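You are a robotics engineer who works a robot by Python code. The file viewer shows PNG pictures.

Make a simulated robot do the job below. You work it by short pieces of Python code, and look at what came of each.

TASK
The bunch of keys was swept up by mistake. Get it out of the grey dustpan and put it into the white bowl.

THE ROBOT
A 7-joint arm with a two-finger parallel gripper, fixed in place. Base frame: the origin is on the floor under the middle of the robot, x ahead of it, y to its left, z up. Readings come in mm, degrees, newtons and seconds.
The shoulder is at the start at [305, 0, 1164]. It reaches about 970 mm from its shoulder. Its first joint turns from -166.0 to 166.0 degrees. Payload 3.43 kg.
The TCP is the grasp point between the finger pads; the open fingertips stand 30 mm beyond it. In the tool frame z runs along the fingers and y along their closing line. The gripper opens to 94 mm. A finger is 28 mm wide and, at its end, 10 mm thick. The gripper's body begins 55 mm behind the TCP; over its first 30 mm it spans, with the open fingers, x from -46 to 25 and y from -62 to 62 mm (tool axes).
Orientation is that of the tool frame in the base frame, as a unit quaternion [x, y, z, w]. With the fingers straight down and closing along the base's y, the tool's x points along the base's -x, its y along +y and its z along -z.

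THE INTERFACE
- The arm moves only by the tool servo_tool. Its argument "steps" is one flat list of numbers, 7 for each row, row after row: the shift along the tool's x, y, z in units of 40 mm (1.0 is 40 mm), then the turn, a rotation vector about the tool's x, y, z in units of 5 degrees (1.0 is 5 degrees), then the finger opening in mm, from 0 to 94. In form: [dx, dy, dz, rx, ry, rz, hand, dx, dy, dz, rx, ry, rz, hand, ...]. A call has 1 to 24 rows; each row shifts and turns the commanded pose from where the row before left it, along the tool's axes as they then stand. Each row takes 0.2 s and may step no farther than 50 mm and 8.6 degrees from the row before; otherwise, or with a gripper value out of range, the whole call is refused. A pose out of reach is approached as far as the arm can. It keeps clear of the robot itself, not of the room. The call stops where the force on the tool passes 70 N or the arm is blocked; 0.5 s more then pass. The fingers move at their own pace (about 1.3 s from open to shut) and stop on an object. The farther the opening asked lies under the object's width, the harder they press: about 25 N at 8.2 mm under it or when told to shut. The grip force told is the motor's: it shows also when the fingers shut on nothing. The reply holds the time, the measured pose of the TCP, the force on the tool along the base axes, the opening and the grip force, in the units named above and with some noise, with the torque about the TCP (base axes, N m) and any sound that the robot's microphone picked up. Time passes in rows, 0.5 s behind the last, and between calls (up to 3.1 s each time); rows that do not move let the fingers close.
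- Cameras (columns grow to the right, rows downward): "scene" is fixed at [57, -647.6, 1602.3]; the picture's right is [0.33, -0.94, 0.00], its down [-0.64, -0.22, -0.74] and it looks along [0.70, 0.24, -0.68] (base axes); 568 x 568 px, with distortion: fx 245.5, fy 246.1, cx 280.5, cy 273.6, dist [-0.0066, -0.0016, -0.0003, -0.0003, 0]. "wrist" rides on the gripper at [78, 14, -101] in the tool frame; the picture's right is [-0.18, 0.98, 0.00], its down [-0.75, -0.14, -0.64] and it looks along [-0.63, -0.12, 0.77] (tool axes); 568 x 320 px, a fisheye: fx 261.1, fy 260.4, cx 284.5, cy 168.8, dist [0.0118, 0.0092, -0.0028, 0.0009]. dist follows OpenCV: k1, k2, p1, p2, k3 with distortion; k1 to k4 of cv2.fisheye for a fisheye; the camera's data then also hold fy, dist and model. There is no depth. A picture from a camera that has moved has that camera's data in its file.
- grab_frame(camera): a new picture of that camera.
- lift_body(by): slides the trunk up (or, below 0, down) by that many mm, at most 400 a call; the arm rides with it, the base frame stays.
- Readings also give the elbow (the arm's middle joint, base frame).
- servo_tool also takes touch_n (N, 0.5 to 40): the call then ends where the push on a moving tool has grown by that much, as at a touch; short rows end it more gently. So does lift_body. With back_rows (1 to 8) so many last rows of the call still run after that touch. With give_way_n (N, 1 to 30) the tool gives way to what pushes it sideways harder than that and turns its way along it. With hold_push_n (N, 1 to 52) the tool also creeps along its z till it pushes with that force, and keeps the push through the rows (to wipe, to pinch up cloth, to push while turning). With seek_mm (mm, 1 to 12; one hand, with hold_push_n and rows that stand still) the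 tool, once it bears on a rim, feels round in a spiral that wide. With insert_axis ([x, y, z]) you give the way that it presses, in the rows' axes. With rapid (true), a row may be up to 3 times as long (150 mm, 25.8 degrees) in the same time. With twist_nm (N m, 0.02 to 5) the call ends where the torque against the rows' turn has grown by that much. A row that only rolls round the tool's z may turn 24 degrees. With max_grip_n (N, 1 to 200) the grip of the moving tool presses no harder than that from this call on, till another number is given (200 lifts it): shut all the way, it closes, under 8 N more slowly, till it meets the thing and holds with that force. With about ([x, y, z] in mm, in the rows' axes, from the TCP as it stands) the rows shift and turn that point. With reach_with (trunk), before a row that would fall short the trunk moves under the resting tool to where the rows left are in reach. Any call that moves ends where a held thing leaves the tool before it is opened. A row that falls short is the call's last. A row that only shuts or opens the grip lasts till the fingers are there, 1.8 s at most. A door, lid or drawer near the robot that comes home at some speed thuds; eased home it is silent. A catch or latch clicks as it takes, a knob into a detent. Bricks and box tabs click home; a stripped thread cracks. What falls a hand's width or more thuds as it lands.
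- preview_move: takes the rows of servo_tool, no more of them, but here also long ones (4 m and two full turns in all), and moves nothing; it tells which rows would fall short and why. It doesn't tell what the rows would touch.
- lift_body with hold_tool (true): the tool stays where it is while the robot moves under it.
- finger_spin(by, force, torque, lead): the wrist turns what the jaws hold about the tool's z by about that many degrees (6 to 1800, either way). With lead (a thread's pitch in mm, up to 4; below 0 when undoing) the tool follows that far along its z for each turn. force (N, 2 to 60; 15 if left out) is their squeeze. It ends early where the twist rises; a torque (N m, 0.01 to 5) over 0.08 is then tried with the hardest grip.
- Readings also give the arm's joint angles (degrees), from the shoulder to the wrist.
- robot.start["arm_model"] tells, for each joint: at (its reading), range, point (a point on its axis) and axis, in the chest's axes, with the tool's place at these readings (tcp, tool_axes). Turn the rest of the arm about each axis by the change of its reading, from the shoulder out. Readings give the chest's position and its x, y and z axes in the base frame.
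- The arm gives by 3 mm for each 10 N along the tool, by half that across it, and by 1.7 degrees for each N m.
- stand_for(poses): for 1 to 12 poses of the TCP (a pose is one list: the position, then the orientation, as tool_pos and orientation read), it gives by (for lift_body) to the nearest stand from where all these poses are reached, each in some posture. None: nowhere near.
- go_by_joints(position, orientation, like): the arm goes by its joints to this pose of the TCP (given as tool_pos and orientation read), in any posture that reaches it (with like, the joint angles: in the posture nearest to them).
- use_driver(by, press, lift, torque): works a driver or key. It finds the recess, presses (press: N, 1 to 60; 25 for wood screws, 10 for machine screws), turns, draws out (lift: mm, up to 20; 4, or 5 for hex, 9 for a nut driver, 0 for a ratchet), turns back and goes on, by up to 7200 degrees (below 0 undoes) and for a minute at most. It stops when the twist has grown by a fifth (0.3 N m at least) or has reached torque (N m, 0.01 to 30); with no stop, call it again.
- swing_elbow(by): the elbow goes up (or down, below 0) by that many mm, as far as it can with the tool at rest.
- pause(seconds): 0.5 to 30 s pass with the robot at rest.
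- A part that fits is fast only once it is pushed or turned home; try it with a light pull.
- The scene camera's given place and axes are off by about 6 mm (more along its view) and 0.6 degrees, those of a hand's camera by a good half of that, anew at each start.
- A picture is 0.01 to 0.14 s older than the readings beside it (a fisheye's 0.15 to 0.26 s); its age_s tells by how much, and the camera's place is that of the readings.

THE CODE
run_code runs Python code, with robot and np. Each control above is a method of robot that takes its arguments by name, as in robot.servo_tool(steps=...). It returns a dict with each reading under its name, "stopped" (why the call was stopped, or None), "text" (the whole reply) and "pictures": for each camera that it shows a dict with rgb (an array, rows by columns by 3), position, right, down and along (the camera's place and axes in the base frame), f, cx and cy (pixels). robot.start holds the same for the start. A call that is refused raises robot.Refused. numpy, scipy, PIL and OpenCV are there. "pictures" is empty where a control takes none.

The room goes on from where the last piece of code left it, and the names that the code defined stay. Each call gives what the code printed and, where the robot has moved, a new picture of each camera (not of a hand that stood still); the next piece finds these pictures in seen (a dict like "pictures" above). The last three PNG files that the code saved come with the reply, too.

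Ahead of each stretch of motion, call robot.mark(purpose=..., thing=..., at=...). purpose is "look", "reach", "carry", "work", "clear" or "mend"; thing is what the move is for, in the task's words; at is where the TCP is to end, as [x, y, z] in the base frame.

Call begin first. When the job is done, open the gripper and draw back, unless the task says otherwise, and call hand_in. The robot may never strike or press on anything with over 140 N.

Request:
begin()

```text
The code runs in /workdir/runs/start0.
time: 0.0
tool_pos: [696.8, 19.3, 1207.8]
orientation: [0.0, 1.0, 0.0, 0.0]
ft_force: [-0.1, -0.5, -0.7]
torque: [0.01, 0.04, -0.03]
width: 93.8
grasp_force: 0.2
joint angles: [49.9, 99.4, -56.1, 117.3, 115.9, -114.5, 75.9]
elbow: [584.3, -281.3, 1250.6]
trunk travel left (down, up): [-279.0, 211.0]
chest position: [307.5, -0.4, 1163.3]
chest axes: [[1.0, 0.0, -0.0015], [0.0, 1.0, 0.0002], [0.0015, -0.0002, 1.0]]
at 0 s; pictures: scene, wrist
```

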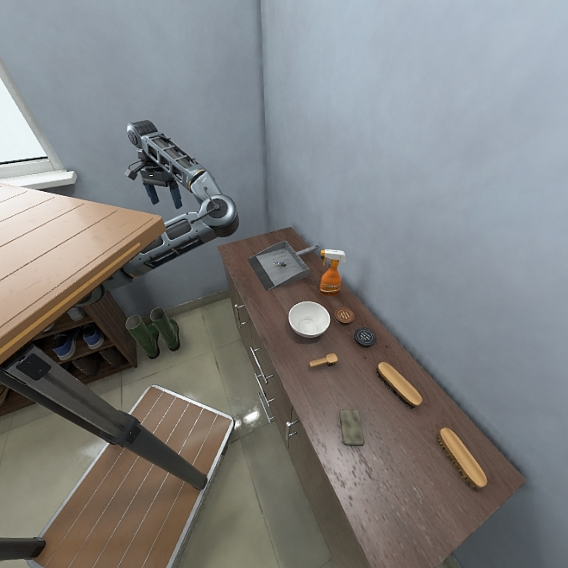

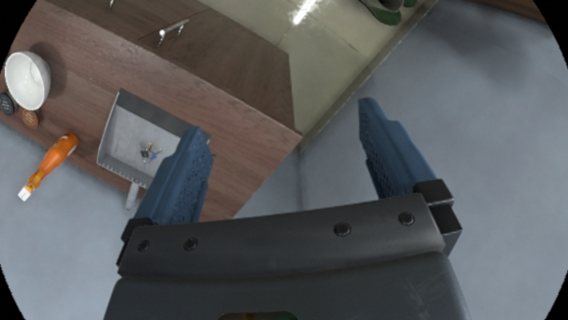

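```python
from PIL import Image
import cv2
from scipy.spatial.transform import Rotation as R
S=robot.start
print(S.keys())
P=S['pictures']
for k,v in P.items(): print(k,{a:b for a,b in v.items() if a!='rgb'})
print(S['arm_model'])
def crop(p,box,s,name):
    im=Image.fromarray(p['rgb']).crop(box); im=im.resize((im.width*s,im.height*s),Image.BICUBIC); im.save(name)
crop(P['scene'],(235,225,365,355),8,'a.png')
crop(P['wrist'],(0,30,230,230),5,'b.png')
```

```text
dict_keys(['stopped', 'text', 'time', 'tool_pos', 'orientation', 'ft_force', 'torque', 'width', 'grasp_force', 'joint angles', 'elbow', 'trunk travel left (down, up)', 'chest position', 'chest axes', 'pictures', 'arm_model'])
scene {'position': array([  57. , -647.6, 1602.3]), 'right': array([ 0.3298, -0.9441,  0.    ]), 'down': array([-0.6377, -0.2228, -0.7374]), 'along': array([ 0.6961,  0.2432, -0.6755]), 'f': 245.5, 'cx': 280.5, 'cy': 273.6, 'fy': 246.1, 'dist': array([-0.0066, -0.0016, -0.0003, -0.0003,  0.    ]), 'model': 'radial', 'age_s': 0.092}
wrist {'position': array([ 620.1,   35.1, 1309.2]), 'right': array([ 1.837e-01,  9.830e-01, -2.000e-04]), 'down': array([ 0.7539, -0.1408,  0.6417]), 'along': array([ 0.6308, -0.1181, -0.767 ]), 'f': 261.1, 'cx': 284.5, 'cy': 168.8, 'fy': 260.4, 'dist': array([ 0.0118,  0.0092, -0.0028,  0.0009]), 'model': 'fisheye', 'age_s': 0.221}
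{'at': [49.94, 99.38, -56.08, 117.32, 115.88, -114.46, 75.9], 'range': [[-164.0, 164.0], [-84.0, 124.0], [-147.0, 147.0], [2.0, 147.0], [-164.0, 164.0], [-115.0, 115.0], [-172.0, 172.0]], 'point': [[-1.9, 0.3, 101.3], [-1.8, 0.3, 1.3], [74.9, -91.0, 21.2], [276.4, -280.3, 89.0], [333.9, -194.8, 151.9], [387.3, 19.7, 252.6], [387.5, 19.7, 182.6]], 'axis': [[0.0015, -0.0002, -1.0], [-0.7654, -0.6435, -0.001], [0.6347, -0.7551, 0.1642], [-0.5154, -0.2554, 0.818], [0.2202, 0.883, 0.4144], [0.9701, -0.2428, 0.0019], [0.0019, -0.0001, -1.0]], 'slides': [False, False, False, False, False, False, False], 'tcp': [387.7, 19.7, 47.6], 'tool_axes': [[-1.0, -0.0008, -0.0019], [-0.0008, 1.0, -0.0001], [0.0019, -0.0001, -1.0]]}
at 0 s; pictures: a.png, b.png
```

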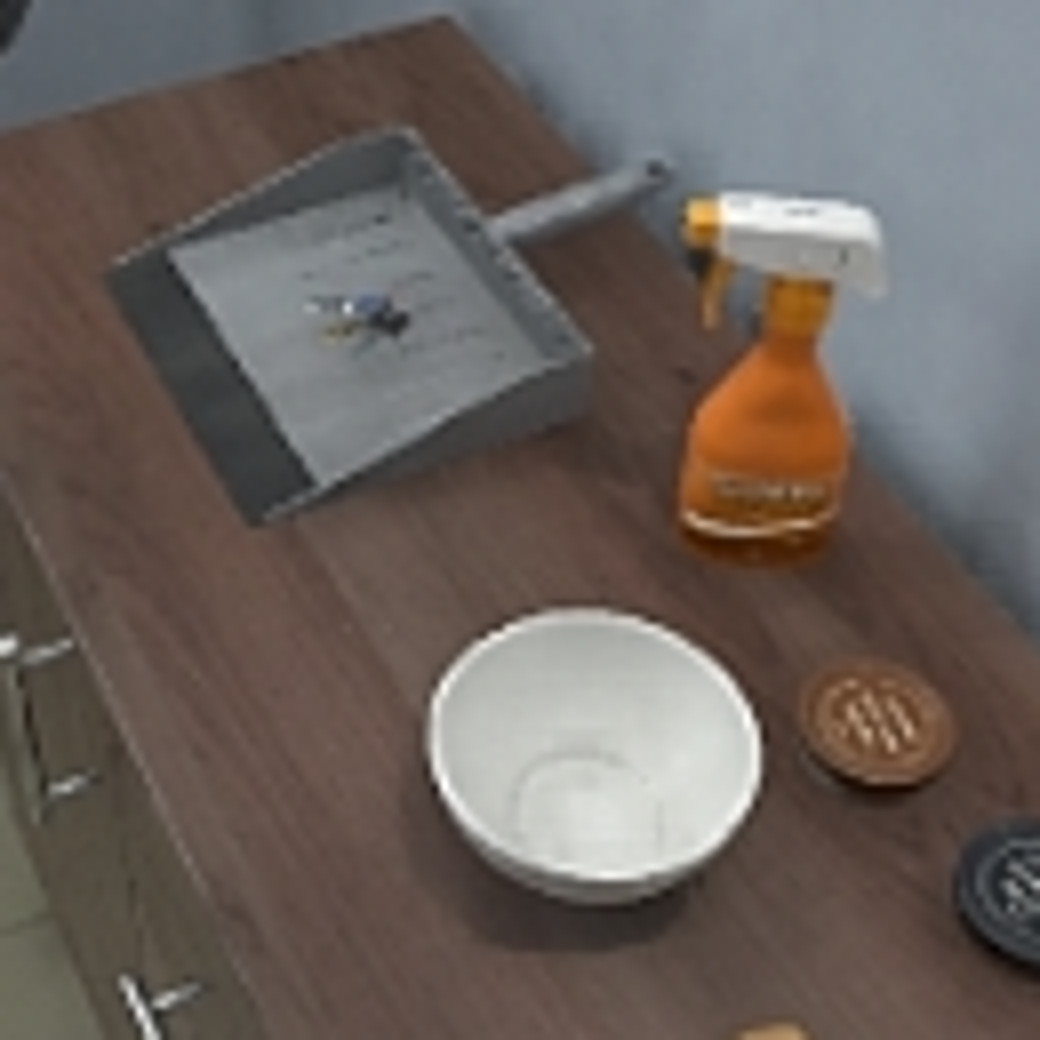

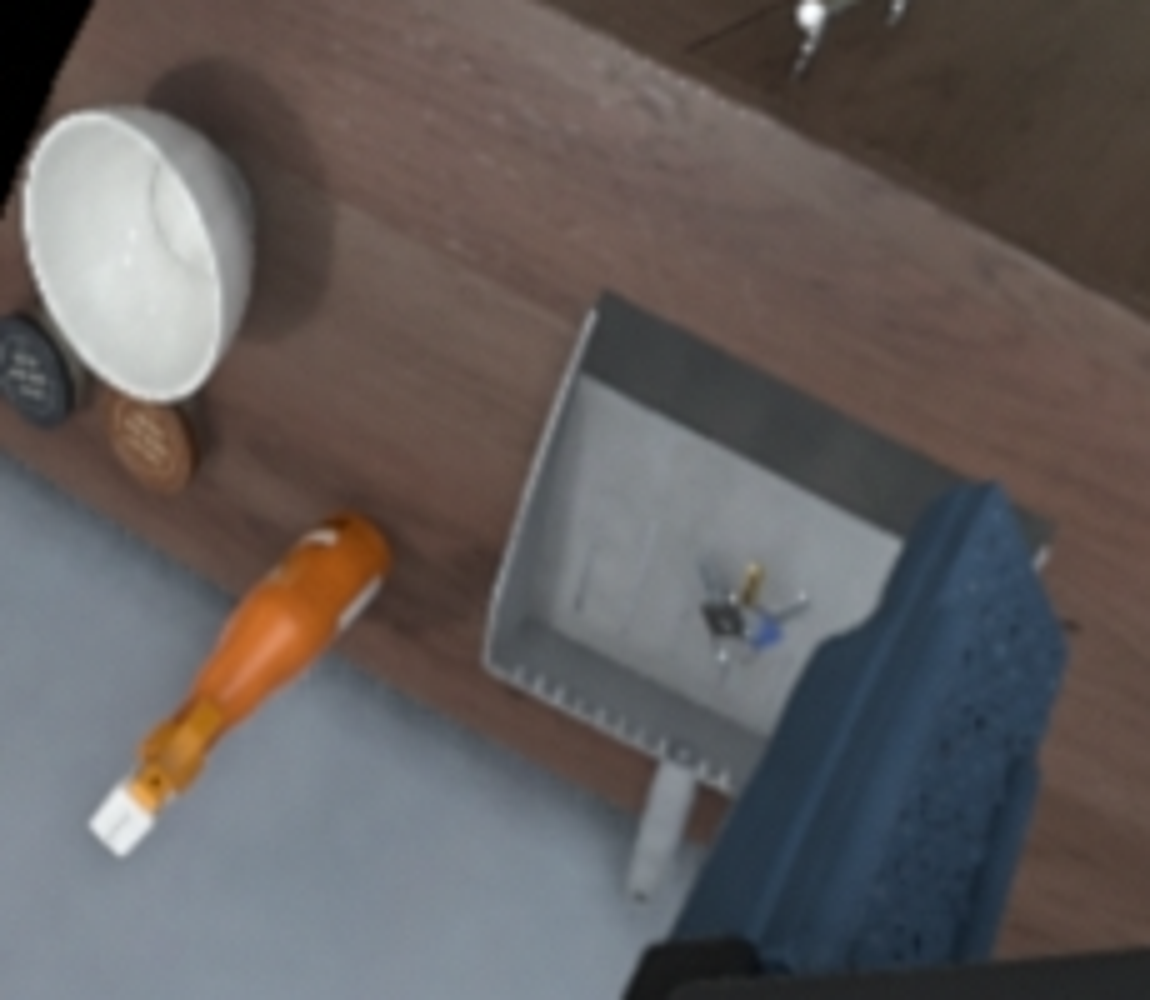

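```python
def Kof(p): return np.array([[p['f'],0,p['cx']],[0,p['fy'],p['cy']],[0,0,1.]])
def ray(p,u,v):
    pt=np.array([[[u,v]]],float)
    if p['model']=='fisheye': n=cv2.fisheye.undistortPoints(pt,Kof(p),np.array(p['dist'],float))[0,0]
    else: n=cv2.undistortPoints(pt,Kof(p),np.array(p['dist'],float))[0,0]
    d=n[0]*np.array(p['right'])+n[1]*np.array(p['down'])+np.array(p['along'])
    return np.array(p['position'],float),d/np.linalg.norm(d)
def proj(p,X):
    X=np.atleast_2d(X).astype(float)-p['position']
    C=np.stack([X@p['right'],X@p['down'],X@p['along']],1).reshape(-1,1,3)
    if p['model']=='fisheye': return cv2.fisheye.projectPoints(C,np.zeros(3),np.zeros(3),Kof(p),np.array(p['dist'],float))[0].reshape(-1,2)
    return cv2.projectPoints(C,np.zeros(3),np.zeros(3),Kof(p),np.array(p['dist'],float))[0].reshape(-1,2)
def tri(rs):
    A=np.zeros((3,3));b=np.zeros(3)
    for o,d in rs:
        M=np.eye(3)-np.outer(d,d);A+=M;b+=M@o
    X=np.linalg.solve(A,b)
    return X,[round(float(np.linalg.norm(np.cross(X-o,d))),1) for o,d in rs]
def onz(p,u,v,z):
    o,d=ray(p,u,v);return o+d*(z-o[2])/d[2]
sc=lambda x,y:(235+x/8-.5,225+y/8-.5)
wr=lambda x,y:(x/5-.5,30+y/5-.5)
np.set_printoptions(precision=1,suppress=True)
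for n,a,b in [('black',(390,320),(722,620)),('blue',(370,303),(765,632)),('brass',(338,330),(752,580)),('lipR',(250,527),(607,290)),('lipL',(103,272),(1055,522)),('backR top',(592,352),(487,662)),('handle hole',(655,170),(640,893)),('floor R',(318,483),(583,375)),('brown tin',(877,718),(147,437)),('black tin',(1035,885),(30,370)),('spray top',(800,207),(122,820))]:
    print(n,*tri([ray(P['scene'],*sc(*a)),ray(P['wrist'],*wr(*b))]))
```

```text
black [ 895.4 -366.3  845.7] [4.1, 4.1]
blue [ 909.5 -348.7  842.5] [4.4, 4.4]
brass [ 878.9 -339.2  843.4] [4.4, 4.4]
lipR [ 723.7 -345.3  833.6] [3.0, 3.0]
lipL [ 886.6 -181.4  837.9] [6.0, 6.0]
backR top [ 868.2 -494.   880.4] [3.8, 3.8]
handle hole [1030.3 -491.   891.2] [4.4, 4.4]
floor R [ 755.5 -372.   844.1] [4.3, 4.3]
brown tin [ 686.3 -682.9  857.1] [2.1, 2.1]
black tin [ 615.6 -762.3  857.2] [2.8, 2.8]
spray top [ 804.2 -595.6 1049.6] [5.4, 5.4]
at 0 s; pictures: none, as the robot has not moved
```

```python
from scipy.optimize import least_squares
def avg(cam,n=6):
    fs=[robot.grab_frame(camera=cam) for _ in range(n)]
    ps=[f['pictures'][cam] for f in fs]
    p=dict(ps[-1]); p['rgb']=np.mean([q['rgb'].astype(float) for q in ps],0).round().astype(np.uint8)
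    for k in ['position','right','down','along']: p[k]=np.mean([q[k] for q in ps],0)
    return p
def top(p,c,half,z,n=900,name=None,grid=10):
    # up = +x, left = +y
    g=np.linspace(half,-half,n)
    X,Y=np.meshgrid(c[0]+g,c[1]+g,indexing='ij')
    uv=proj(p,np.stack([X.ravel(),Y.ravel(),np.full(n*n,z)],1)).reshape(n,n,2).astype(np.float32)
    im=cv2.remap(p['rgb'],uv[...,0],uv[...,1],cv2.INTER_CUBIC)
    for x in range(int(np.ceil((c[0]-half)/grid))*grid,int(c[0]+half),grid):
        r=int((c[0]+half-x)/(2*half)*n); cv2.line(im,(0,r),(10,r),(255,255,0),1); cv2.putText(im,str(x),(12,r+4),0,.4,(255,255,0))
    for y in range(int(np.ceil((c[1]-half)/grid))*grid,int(c[1]+half),grid):
        r=int((c[1]+half-y)/(2*half)*n); cv2.line(im,(r,0),(r,10),(255,255,0),1); cv2.putText(im,str(y),(r-18,22),0,.4,(255,255,0))
    if name: Image.fromarray(im).save(name)
    return im
W0=avg('wrist');S0=avg('scene')
rs=[sc(*a) for a in [(428,735),(470,645),(585,607),(700,650),(762,755),(715,845),(610,882),(490,835)]]
rw=[wr(*a) for a in [(90,110),(40,145),(25,215),(50,310),(110,382),(165,402),(210,365),(222,290),(190,190),(140,130)]]
def res(q):
    return [np.linalg.norm(onz(p,*uv,q[2])[:2]-q[:2])-q[3] for p,L in [(S0,rs),(W0,rw)] for uv in L]
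f=least_squares(res,[650,-560,900,75]);print(f.x,f.fun)
top(W0,(895,-350),70,843,name='a.png')
top(S0,(800,-450),400,838,name='b.png',grid=50)
top(S0,(895,-350),70,843,name='c.png')
```

```text
[ 599.3 -562.2  899.    74.1] [-2.6  0.3  3.6  1.7  2.1 -0.  -0.2 -5.5  2.4  0.1  0.4  0.4 -2.1 -2.6
 -3.8  0.3  2.6  2.7]
at 0 s; pictures: a.png, b.png, c.png
```

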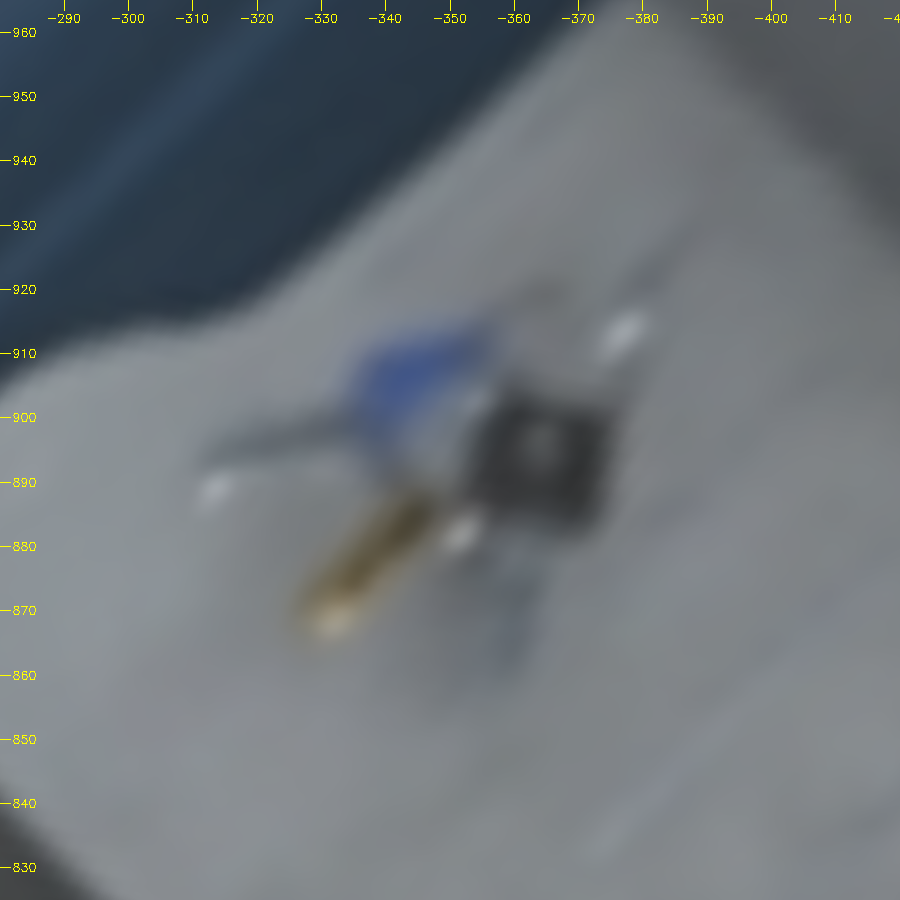

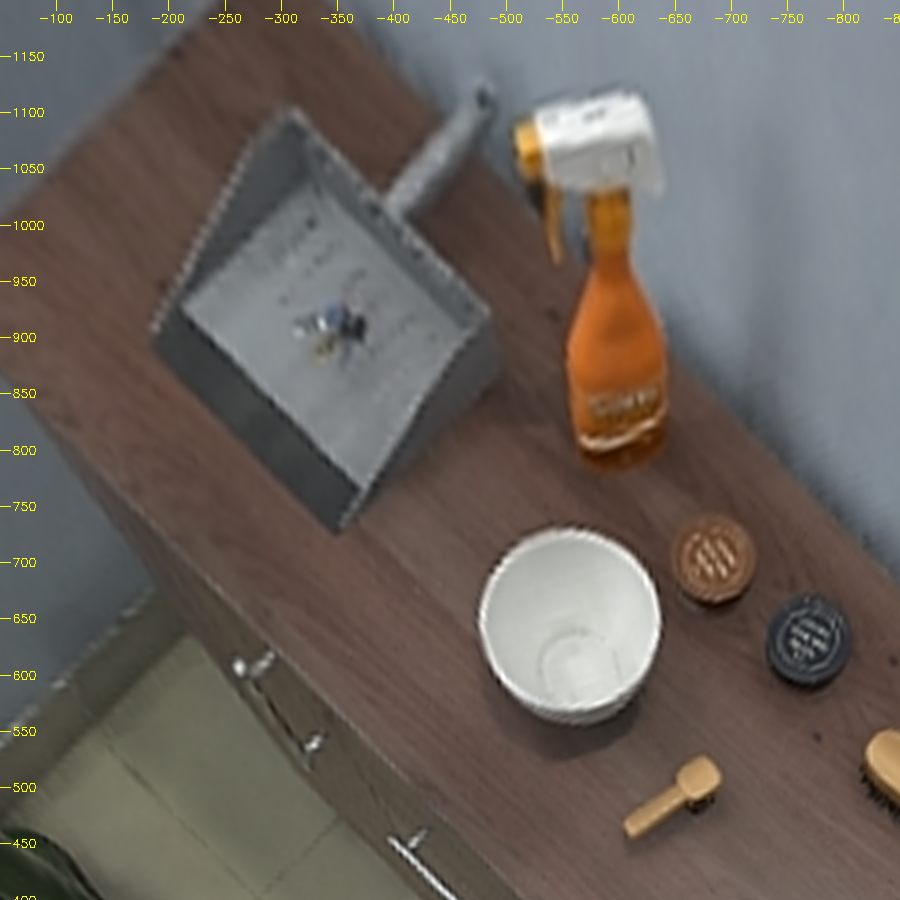

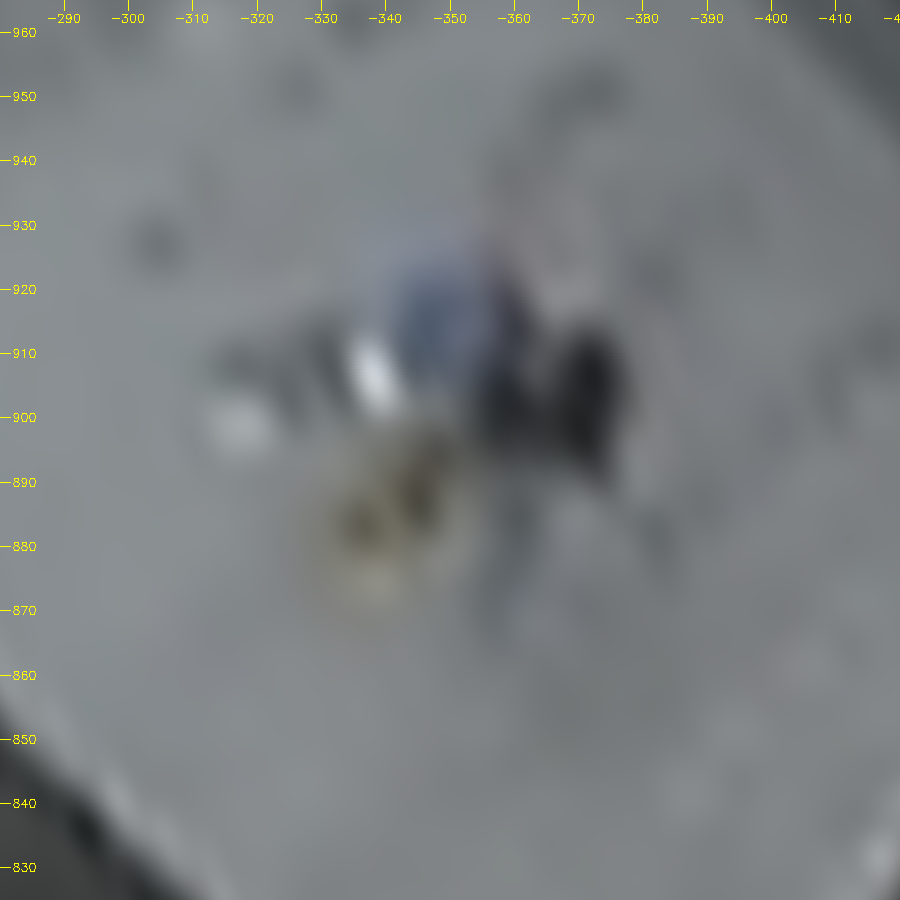

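```python
R0=R.from_quat([0,1,0,0])
def yawR(a): return R.from_euler('z',a,degrees=True)*R0
last=S
def rows_from(poses,ws,st=None):
    st=st or last
    p=np.array(st['tool_pos'],float);r=R.from_quat(st['orientation']);out=[]
    for (q,s),w in zip(poses,ws):
        out+=list(r.inv().apply(q-p)/40)+list((r.inv()*s).as_rotvec(degrees=True)/5)+[float(w)]
        p,r=q,s
    return [float(x) for x in out]
def bez(ctrl,t):
    c=[np.array(x,float) for x in ctrl]
    while len(c)>1: c=[a*(1-t)+b*t for a,b in zip(c[:-1],c[1:])]
    return c[0]
def path(ctrl,rt,n,w0,w1,ease=True):
    p=np.array(last['tool_pos'],float);r=R.from_quat(last['orientation'])
    rv=(r.inv()*rt).as_rotvec()
    T=np.linspace(0,1,400);pts=np.array([bez([p]+list(ctrl),t) for t in T]);L=np.r_[0,np.cumsum(np.linalg.norm(np.diff(pts,axis=0),axis=1))]
    poses=[];ws=[]
    for i in range(1,n+1):
        s=i/n
        if ease: s=s*s*(3-2*s)
        t=np.interp(s*L[-1],L,T)
        poses.append((bez([p]+list(ctrl),t),r*R.from_rotvec(rv*s)));ws.append(w0+(w1-w0)*s)
    return rows_from(poses,ws)
st=path([(898,-355,1120),(898,-355,950)],yawR(-45),18,94,70)
print(np.array(st).reshape(-1,7))
print(robot.preview_move(steps=st)['text'])
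print(robot.stand_for(poses=[[898,-355,868]+list(yawR(-45).as_quat()),[600,-562,890]+list(yawR(-70).as_quat())])['text'])
```

```text
[[-0.1 -0.1  0.   0.   0.   0.1 93.8]
 [-0.2 -0.3  0.1  0.   0.   0.2 93.2]
 [-0.3 -0.4  0.1  0.   0.   0.4 92.2]
 [-0.4 -0.6  0.2  0.   0.   0.5 91. ]
 [-0.4 -0.7  0.2  0.   0.   0.6 89.5]
 [-0.5 -0.7  0.2  0.   0.   0.6 87.8]
 [-0.6 -0.7  0.3  0.   0.   0.7 85.9]
 [-0.7 -0.7  0.4  0.   0.   0.7 84. ]
 [-0.7 -0.7  0.4  0.   0.   0.7 82. ]
 [-0.8 -0.6  0.5  0.   0.   0.7 80. ]
 [-0.8 -0.5  0.5  0.   0.   0.7 78.1]
 [-0.7 -0.4  0.6  0.   0.   0.7 76.2]
 [-0.6 -0.3  0.7  0.   0.   0.6 74.5]
 [-0.4 -0.2  0.7  0.   0.   0.6 73. ]
 [-0.2 -0.1  0.6  0.   0.   0.5 71.8]
 [-0.1 -0.   0.5  0.   0.   0.4 70.8]
 [-0.  -0.   0.3  0.   0.   0.2 70.2]
 [-0.  -0.   0.1  0.   0.   0.1 70. ]]
every row is in reach
by: 0.0
at 0 s; pictures: scene, wrist
```

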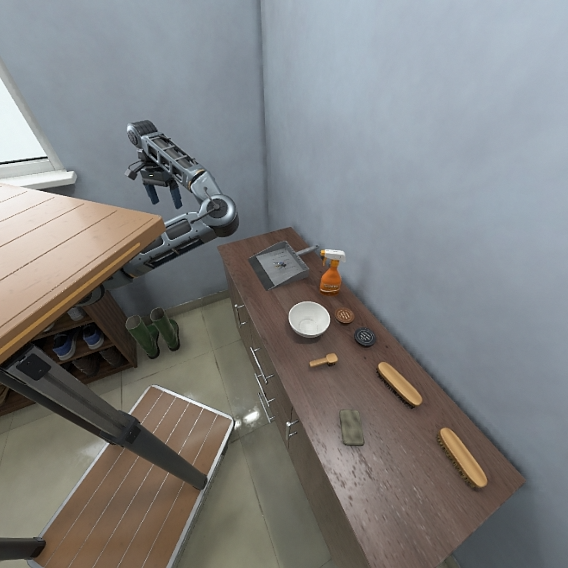

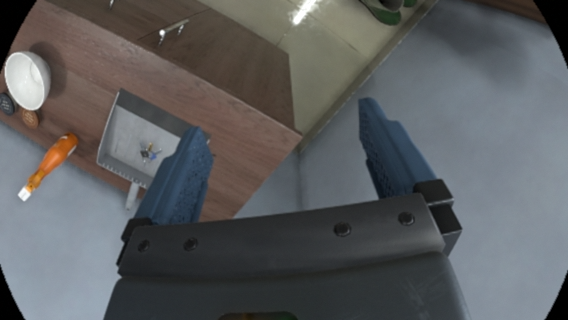

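```python
robot.mark(purpose="reach",thing="bunch of keys",at=[898,-355,930])
st=path([(898,-355,1120),(898,-355,930)],yawR(-45),18,94,70)
last=robot.servo_tool(steps=st);print(last['text'])
W1=avg('wrist');S1=avg('scene')
top(W1,(895,-350),70,843,name='a.png')
crop(W1,(180,20,380,180),5,'b.png')
crop(S1,(235,205,365,335),8,'c.png')
```

```text
time: 4.7
tool_pos: [898.4, -354.4, 930.4]
orientation: [0.383, 0.924, -0.001, -0.001]
ft_force: [-0.5, -0.8, 0.9]
torque: [-0.05, 0.02, 0.01]
width: 69.8
grasp_force: 0.0
joint angles: [60.4, 88.4, -91.5, 62.9, 89.1, -87.9, 47.6]
elbow: [536.2, -329.7, 1150.5]
joints allow a turn about the tool's z of: [120.0, -220.0]
trunk travel left (down, up): [-279.0, 211.0]
chest position: [307.5, -0.9, 1163.2]
chest axes: [[1.0, 0.0, -0.0016], [0.0, 1.0, 0.0007], [0.0016, -0.0007, 1.0]]
at 5 s; pictures: scene, wrist, a.png, b.png, c.png
```

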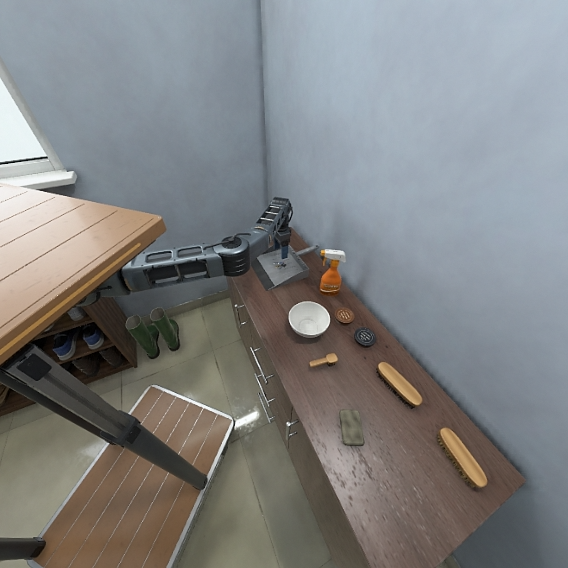

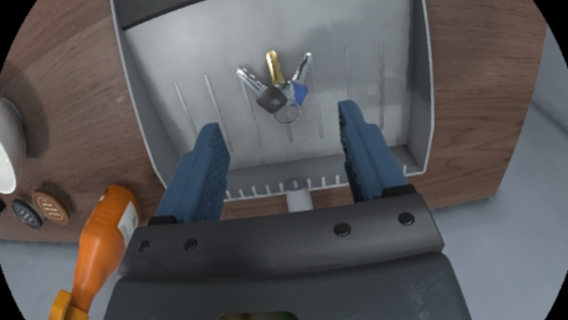

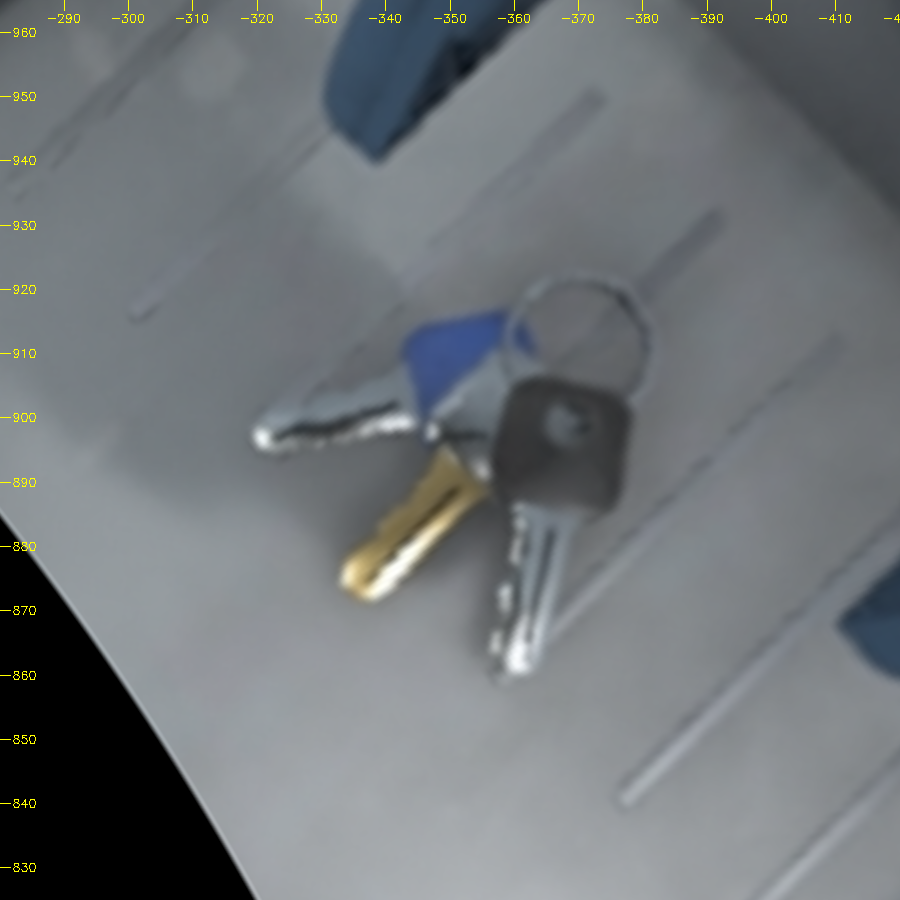

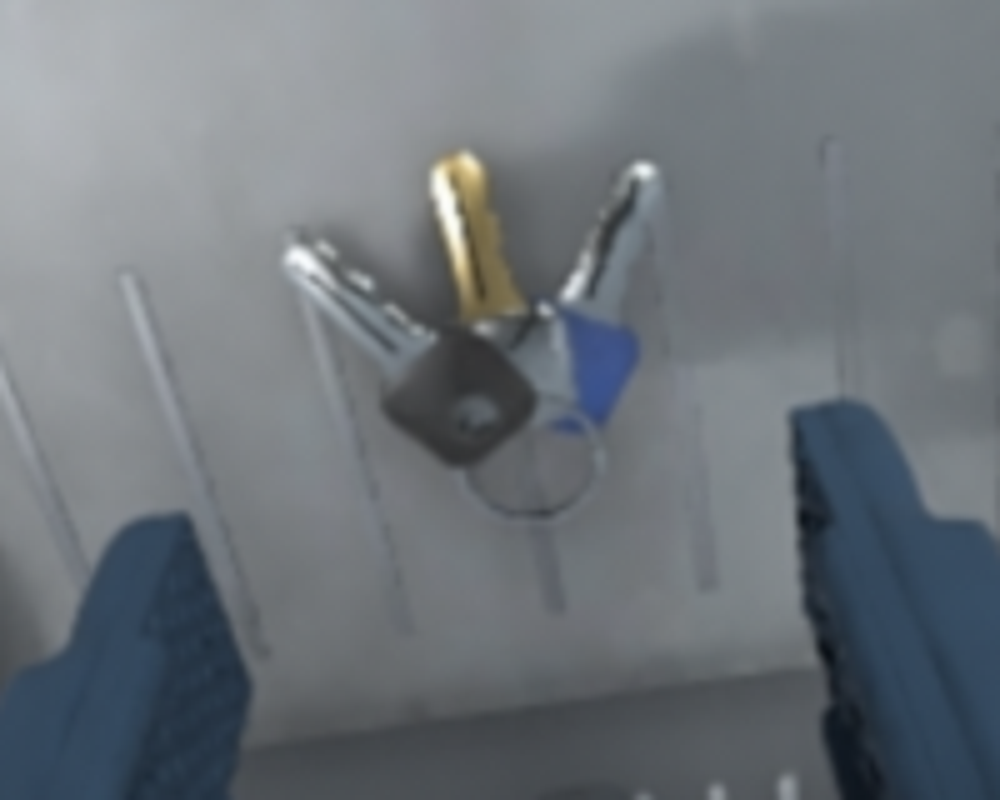

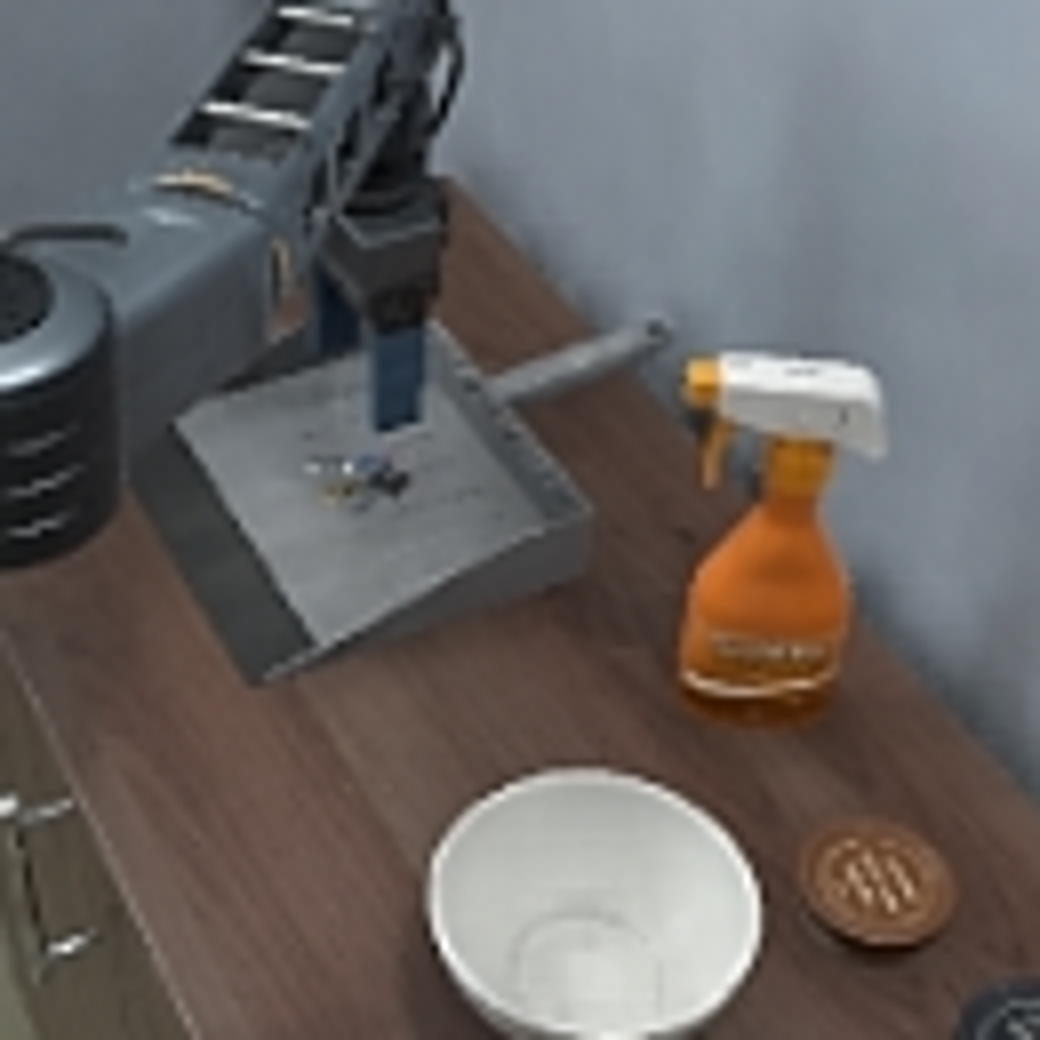

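```python
crop(W1,(0,0,568,320),3,'a.png')
w1=lambda x,y:(180+x/5-.5,20+y/5-.5)
for n,a,b in [('black',(460,395),(722,620)),('blue',(605,365),(767,632)),('brass tip',(457,165),(756,568)),('blue tip',(643,172),(803,597))]:
    print(n,*tri([ray(W1,*w1(*a)),ray(W0,*wr(*b))]))
print('backR',*tri([ray(W1,170,198),ray(W0,*wr(487,662))]))
print('floorR',*tri([ray(W1,124,30),ray(W0,*wr(583,375))]),*tri([ray(W1,124,30),ray(S0,*sc(318,483))]))
print('black s',*tri([ray(W1,*w1(460,395)),ray(S0,*sc(390,320))]))
print('backL',*tri([ray(W1,423,171),ray(S0,*sc(410,130))]))
# fingertip corners in tool frame
Rt=R.from_quat(last['orientation']);pt=np.array(last['tool_pos'])
for uv in [(187,515),(792,410)]:
    print(Rt.inv().apply(onz(W1,*w1(*uv),pt[2]-30)-pt))
for n,uv,z in [('black outer',(382,403),841),('blue outer',(640,350),836),('black back',(458,467),841),('blue back',(600,430),836),('ring c',(535,458),838),('brass tip',(457,152),838),('bl tip',(645,162),836),('bk tip',(288,248),840),('wall foot',(560,700),833)]:
    X=onz(W1,*w1(*uv),z);print(n,X,Rt.inv().apply(X-pt))
```

```text
black [ 895.7 -368.9  838.2] [0.4, 0.4]
blue [ 914.  -354.5  828.8] [0.9, 0.9]
brass tip [ 874.8 -338.4  832.1] [0.5, 0.5]
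blue tip [ 899.2 -324.1  828.1] [1.1, 1.1]
backR [ 860.8 -481.4  883.8] [2.6, 2.6]
floorR [ 756.2 -382.   828. ] [0.2, 0.2] [ 762.9 -373.7  842.9] [1.5, 1.5]
black s [ 895.4 -366.3  848.8] [2.4, 2.4]
backL [1030.3 -333.   882.4] [6.2, 6.2]
[ 10.5 -37.8  30.1]
[10.9 32.9 29.9]
black outer [ 885.8 -375.5  841. ] [ -6.1 -23.7  89.5]
blue outer [ 915.8 -346.4  836. ] [-6.7 18.2 94.3]
black back [ 902.2 -378.6  841. ] [-19.9 -14.2  89.4]
blue back [ 919.  -361.8  836. ] [-19.9   9.6  94.4]
ring c [ 912.6 -371.4  838. ] [-22.2  -1.8  92.4]
brass tip [ 873.5 -335.   838. ] [31.2 -3.6 92.4]
bl tip [ 897.7 -320.7  836. ] [24.2 23.5 94.4]
bk tip [ 860.  -361.1  840. ] [ 22.3 -31.7  90.5]
wall foot [ 947.8 -413.9  833. ] [-77.1  -6.9  97.3]
at 5 s; pictures: a.png
```

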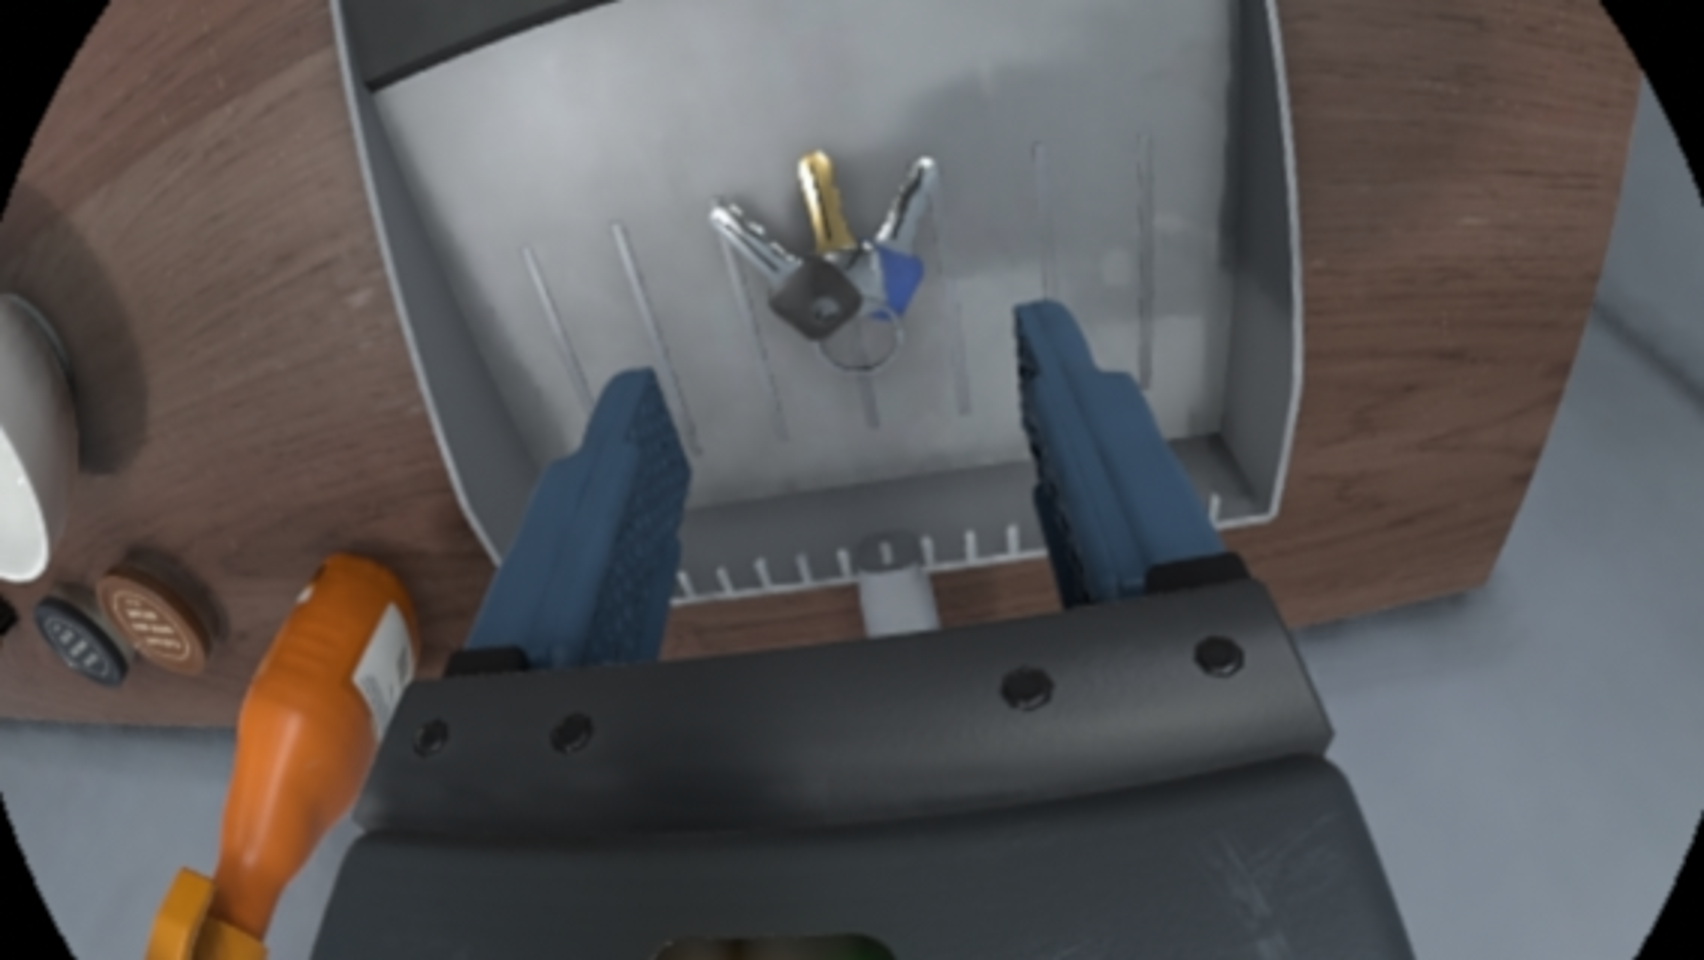

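```python
g=pt+Rt.apply([-7,-1,0]);print(g)
robot.mark(purpose="reach",thing="bunch of keys",at=[float(g[0]),float(g[1]),860])
last=robot.servo_tool(steps=path([(g[0],g[1],905),(g[0],g[1],877)],yawR(-43.5),5,70,64));print(last['text'])
W2=avg('wrist')
top(W2,(895,-350),70,834,name='a.png')
top(W1,(895,-350),70,834,name='c.png')
crop(W2,(180,50,380,210),5,'b.png')
```

```text
[ 902.6 -360.1  930.4]
time: 6.4
tool_pos: [900.6, -360.6, 878.1]
orientation: [0.369, 0.929, 0.003, 0.0]
ft_force: [-1.0, -0.2, -0.2]
torque: [-0.04, 0.03, -0.01]
width: 63.0
grasp_force: 0.1
joint angles: [59.3, 84.7, -93.6, 59.4, 87.5, -84.0, 43.7]
elbow: [541.0, -323.5, 1124.4]
joints allow a turn about the tool's z of: [130.0, -210.0]
trunk travel left (down, up): [-279.0, 211.0]
chest position: [307.6, -0.9, 1162.9]
chest axes: [[1.0, 0.0, -0.0016], [0.0, 1.0, 0.0007], [0.0016, -0.0007, 1.0]]
at 6 s; pictures: scene, wrist, a.png, c.png, b.png
```

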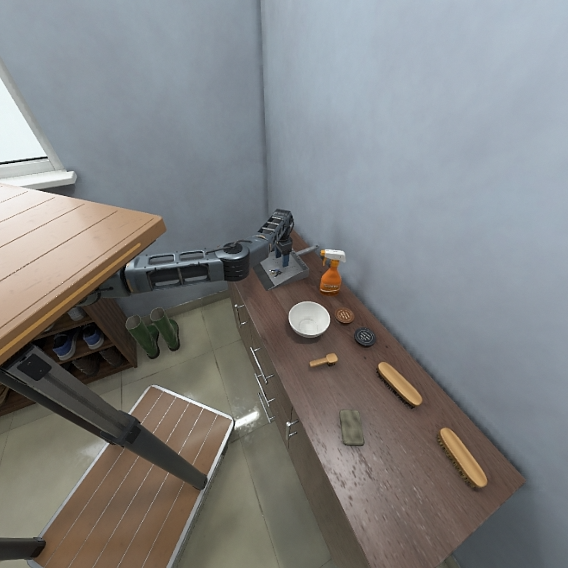

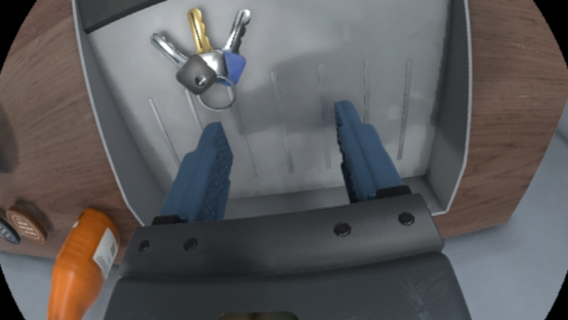

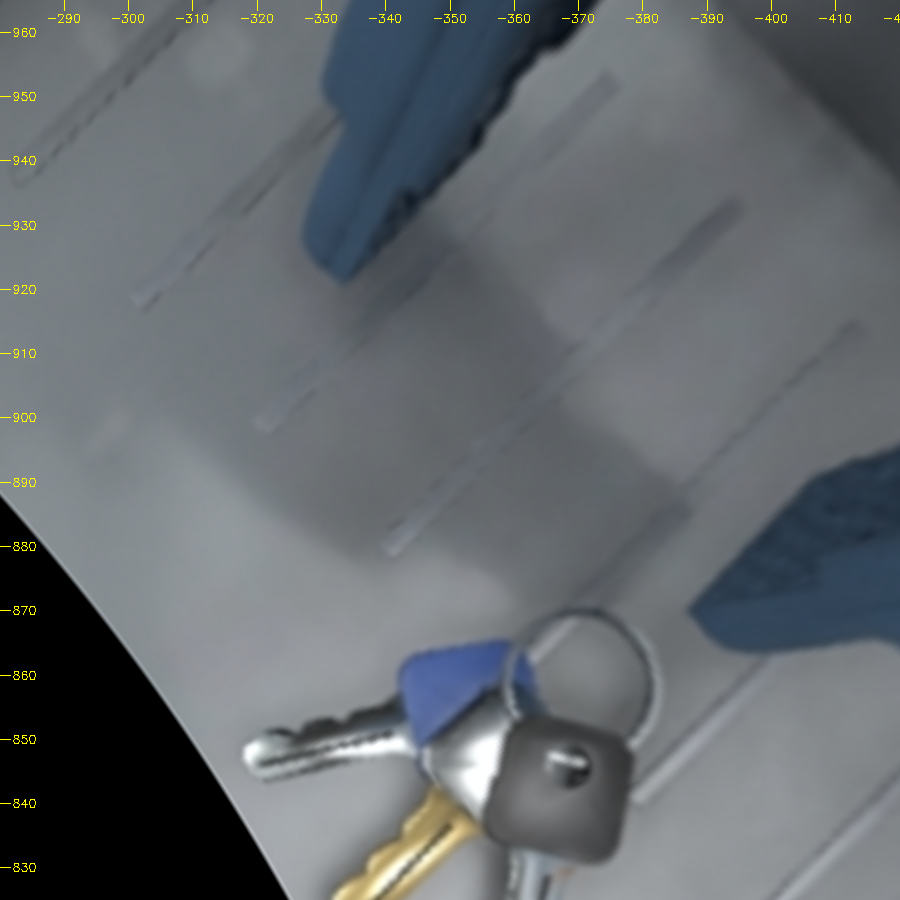

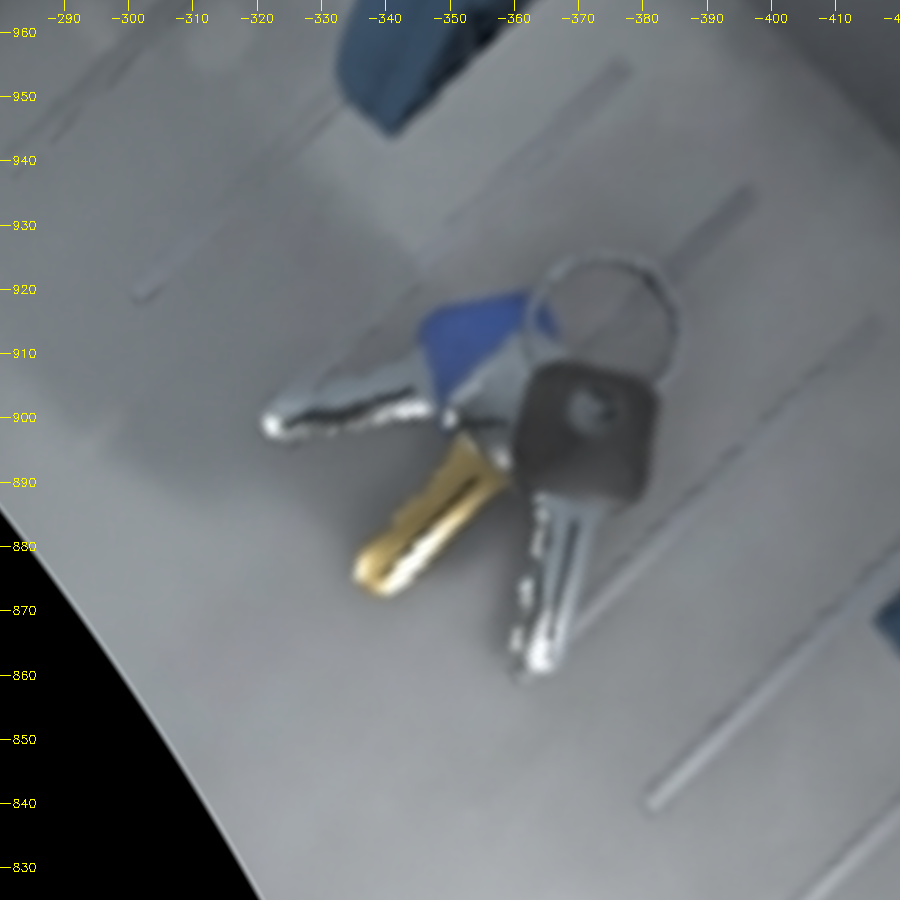

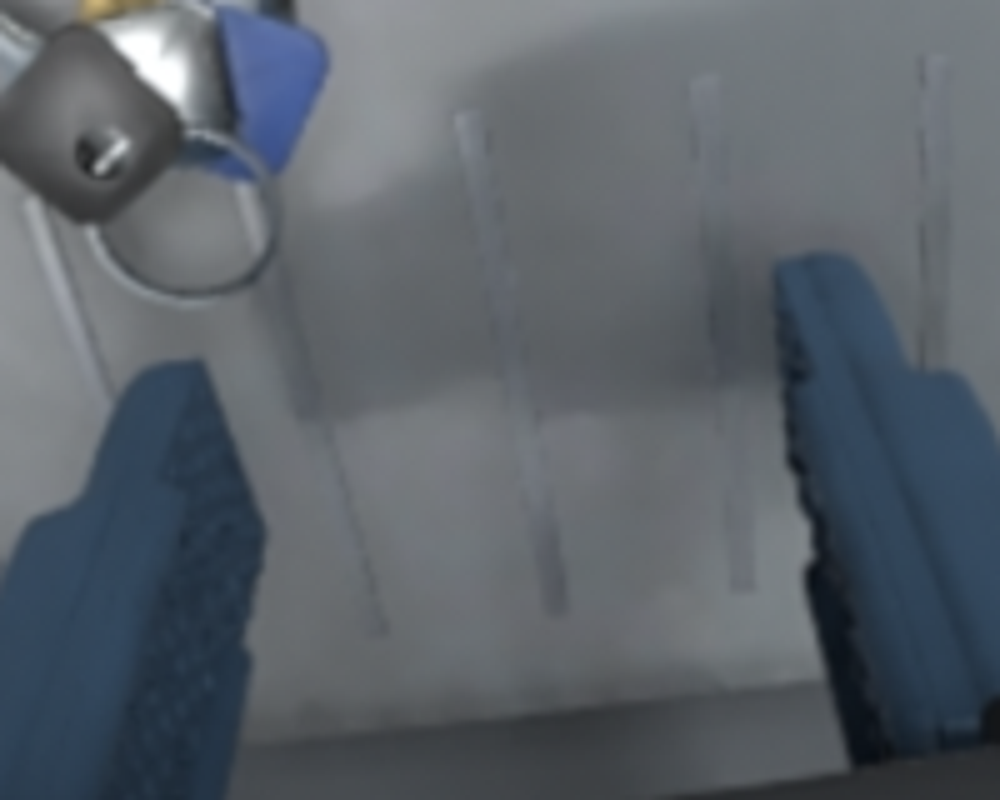

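```python
W3=avg('wrist')
print(np.abs(W3['rgb'].astype(float)-W2['rgb'])[0:120,140:260].mean())
top(W3,(850,-355),60,834,name='a.png')
crop(W3,(120,0,320,160),5,'b.png')
w2=lambda x,y:(180+x/5-.5,50+y/5-.5)
for a,b in [((553,610),(558,613)),((709,588),(742,590)),((405,632),(378,635)),((830,140),(935,57)),((127,275),(35,203))]:
    print(*tri([ray(W1,*w1(*a)),ray(W2,*w2(*b))]))
print(*tri([ray(W1,124,30),ray(W2,87,33)]))
print(W2['position'],W3['position'])
```

```text
3.8518287037037036
[ 939.5 -403.3  821.6] [0.5, 0.5]
[ 962.  -383.2  819.5] [0.1, 0.1]
[ 918.5 -424.   821.7] [0.5, 0.5]
[ 920.4 -301.4  828.3] [0.0, 0.0]
[ 838.4 -391.6  811.5] [0.6, 0.6]
[ 751.5 -386.3  818.1] [0.0, 0.0]
[ 855.5 -297.   979.7] [ 855.5 -297.   979.7]
at 6 s; pictures: a.png, b.png
```

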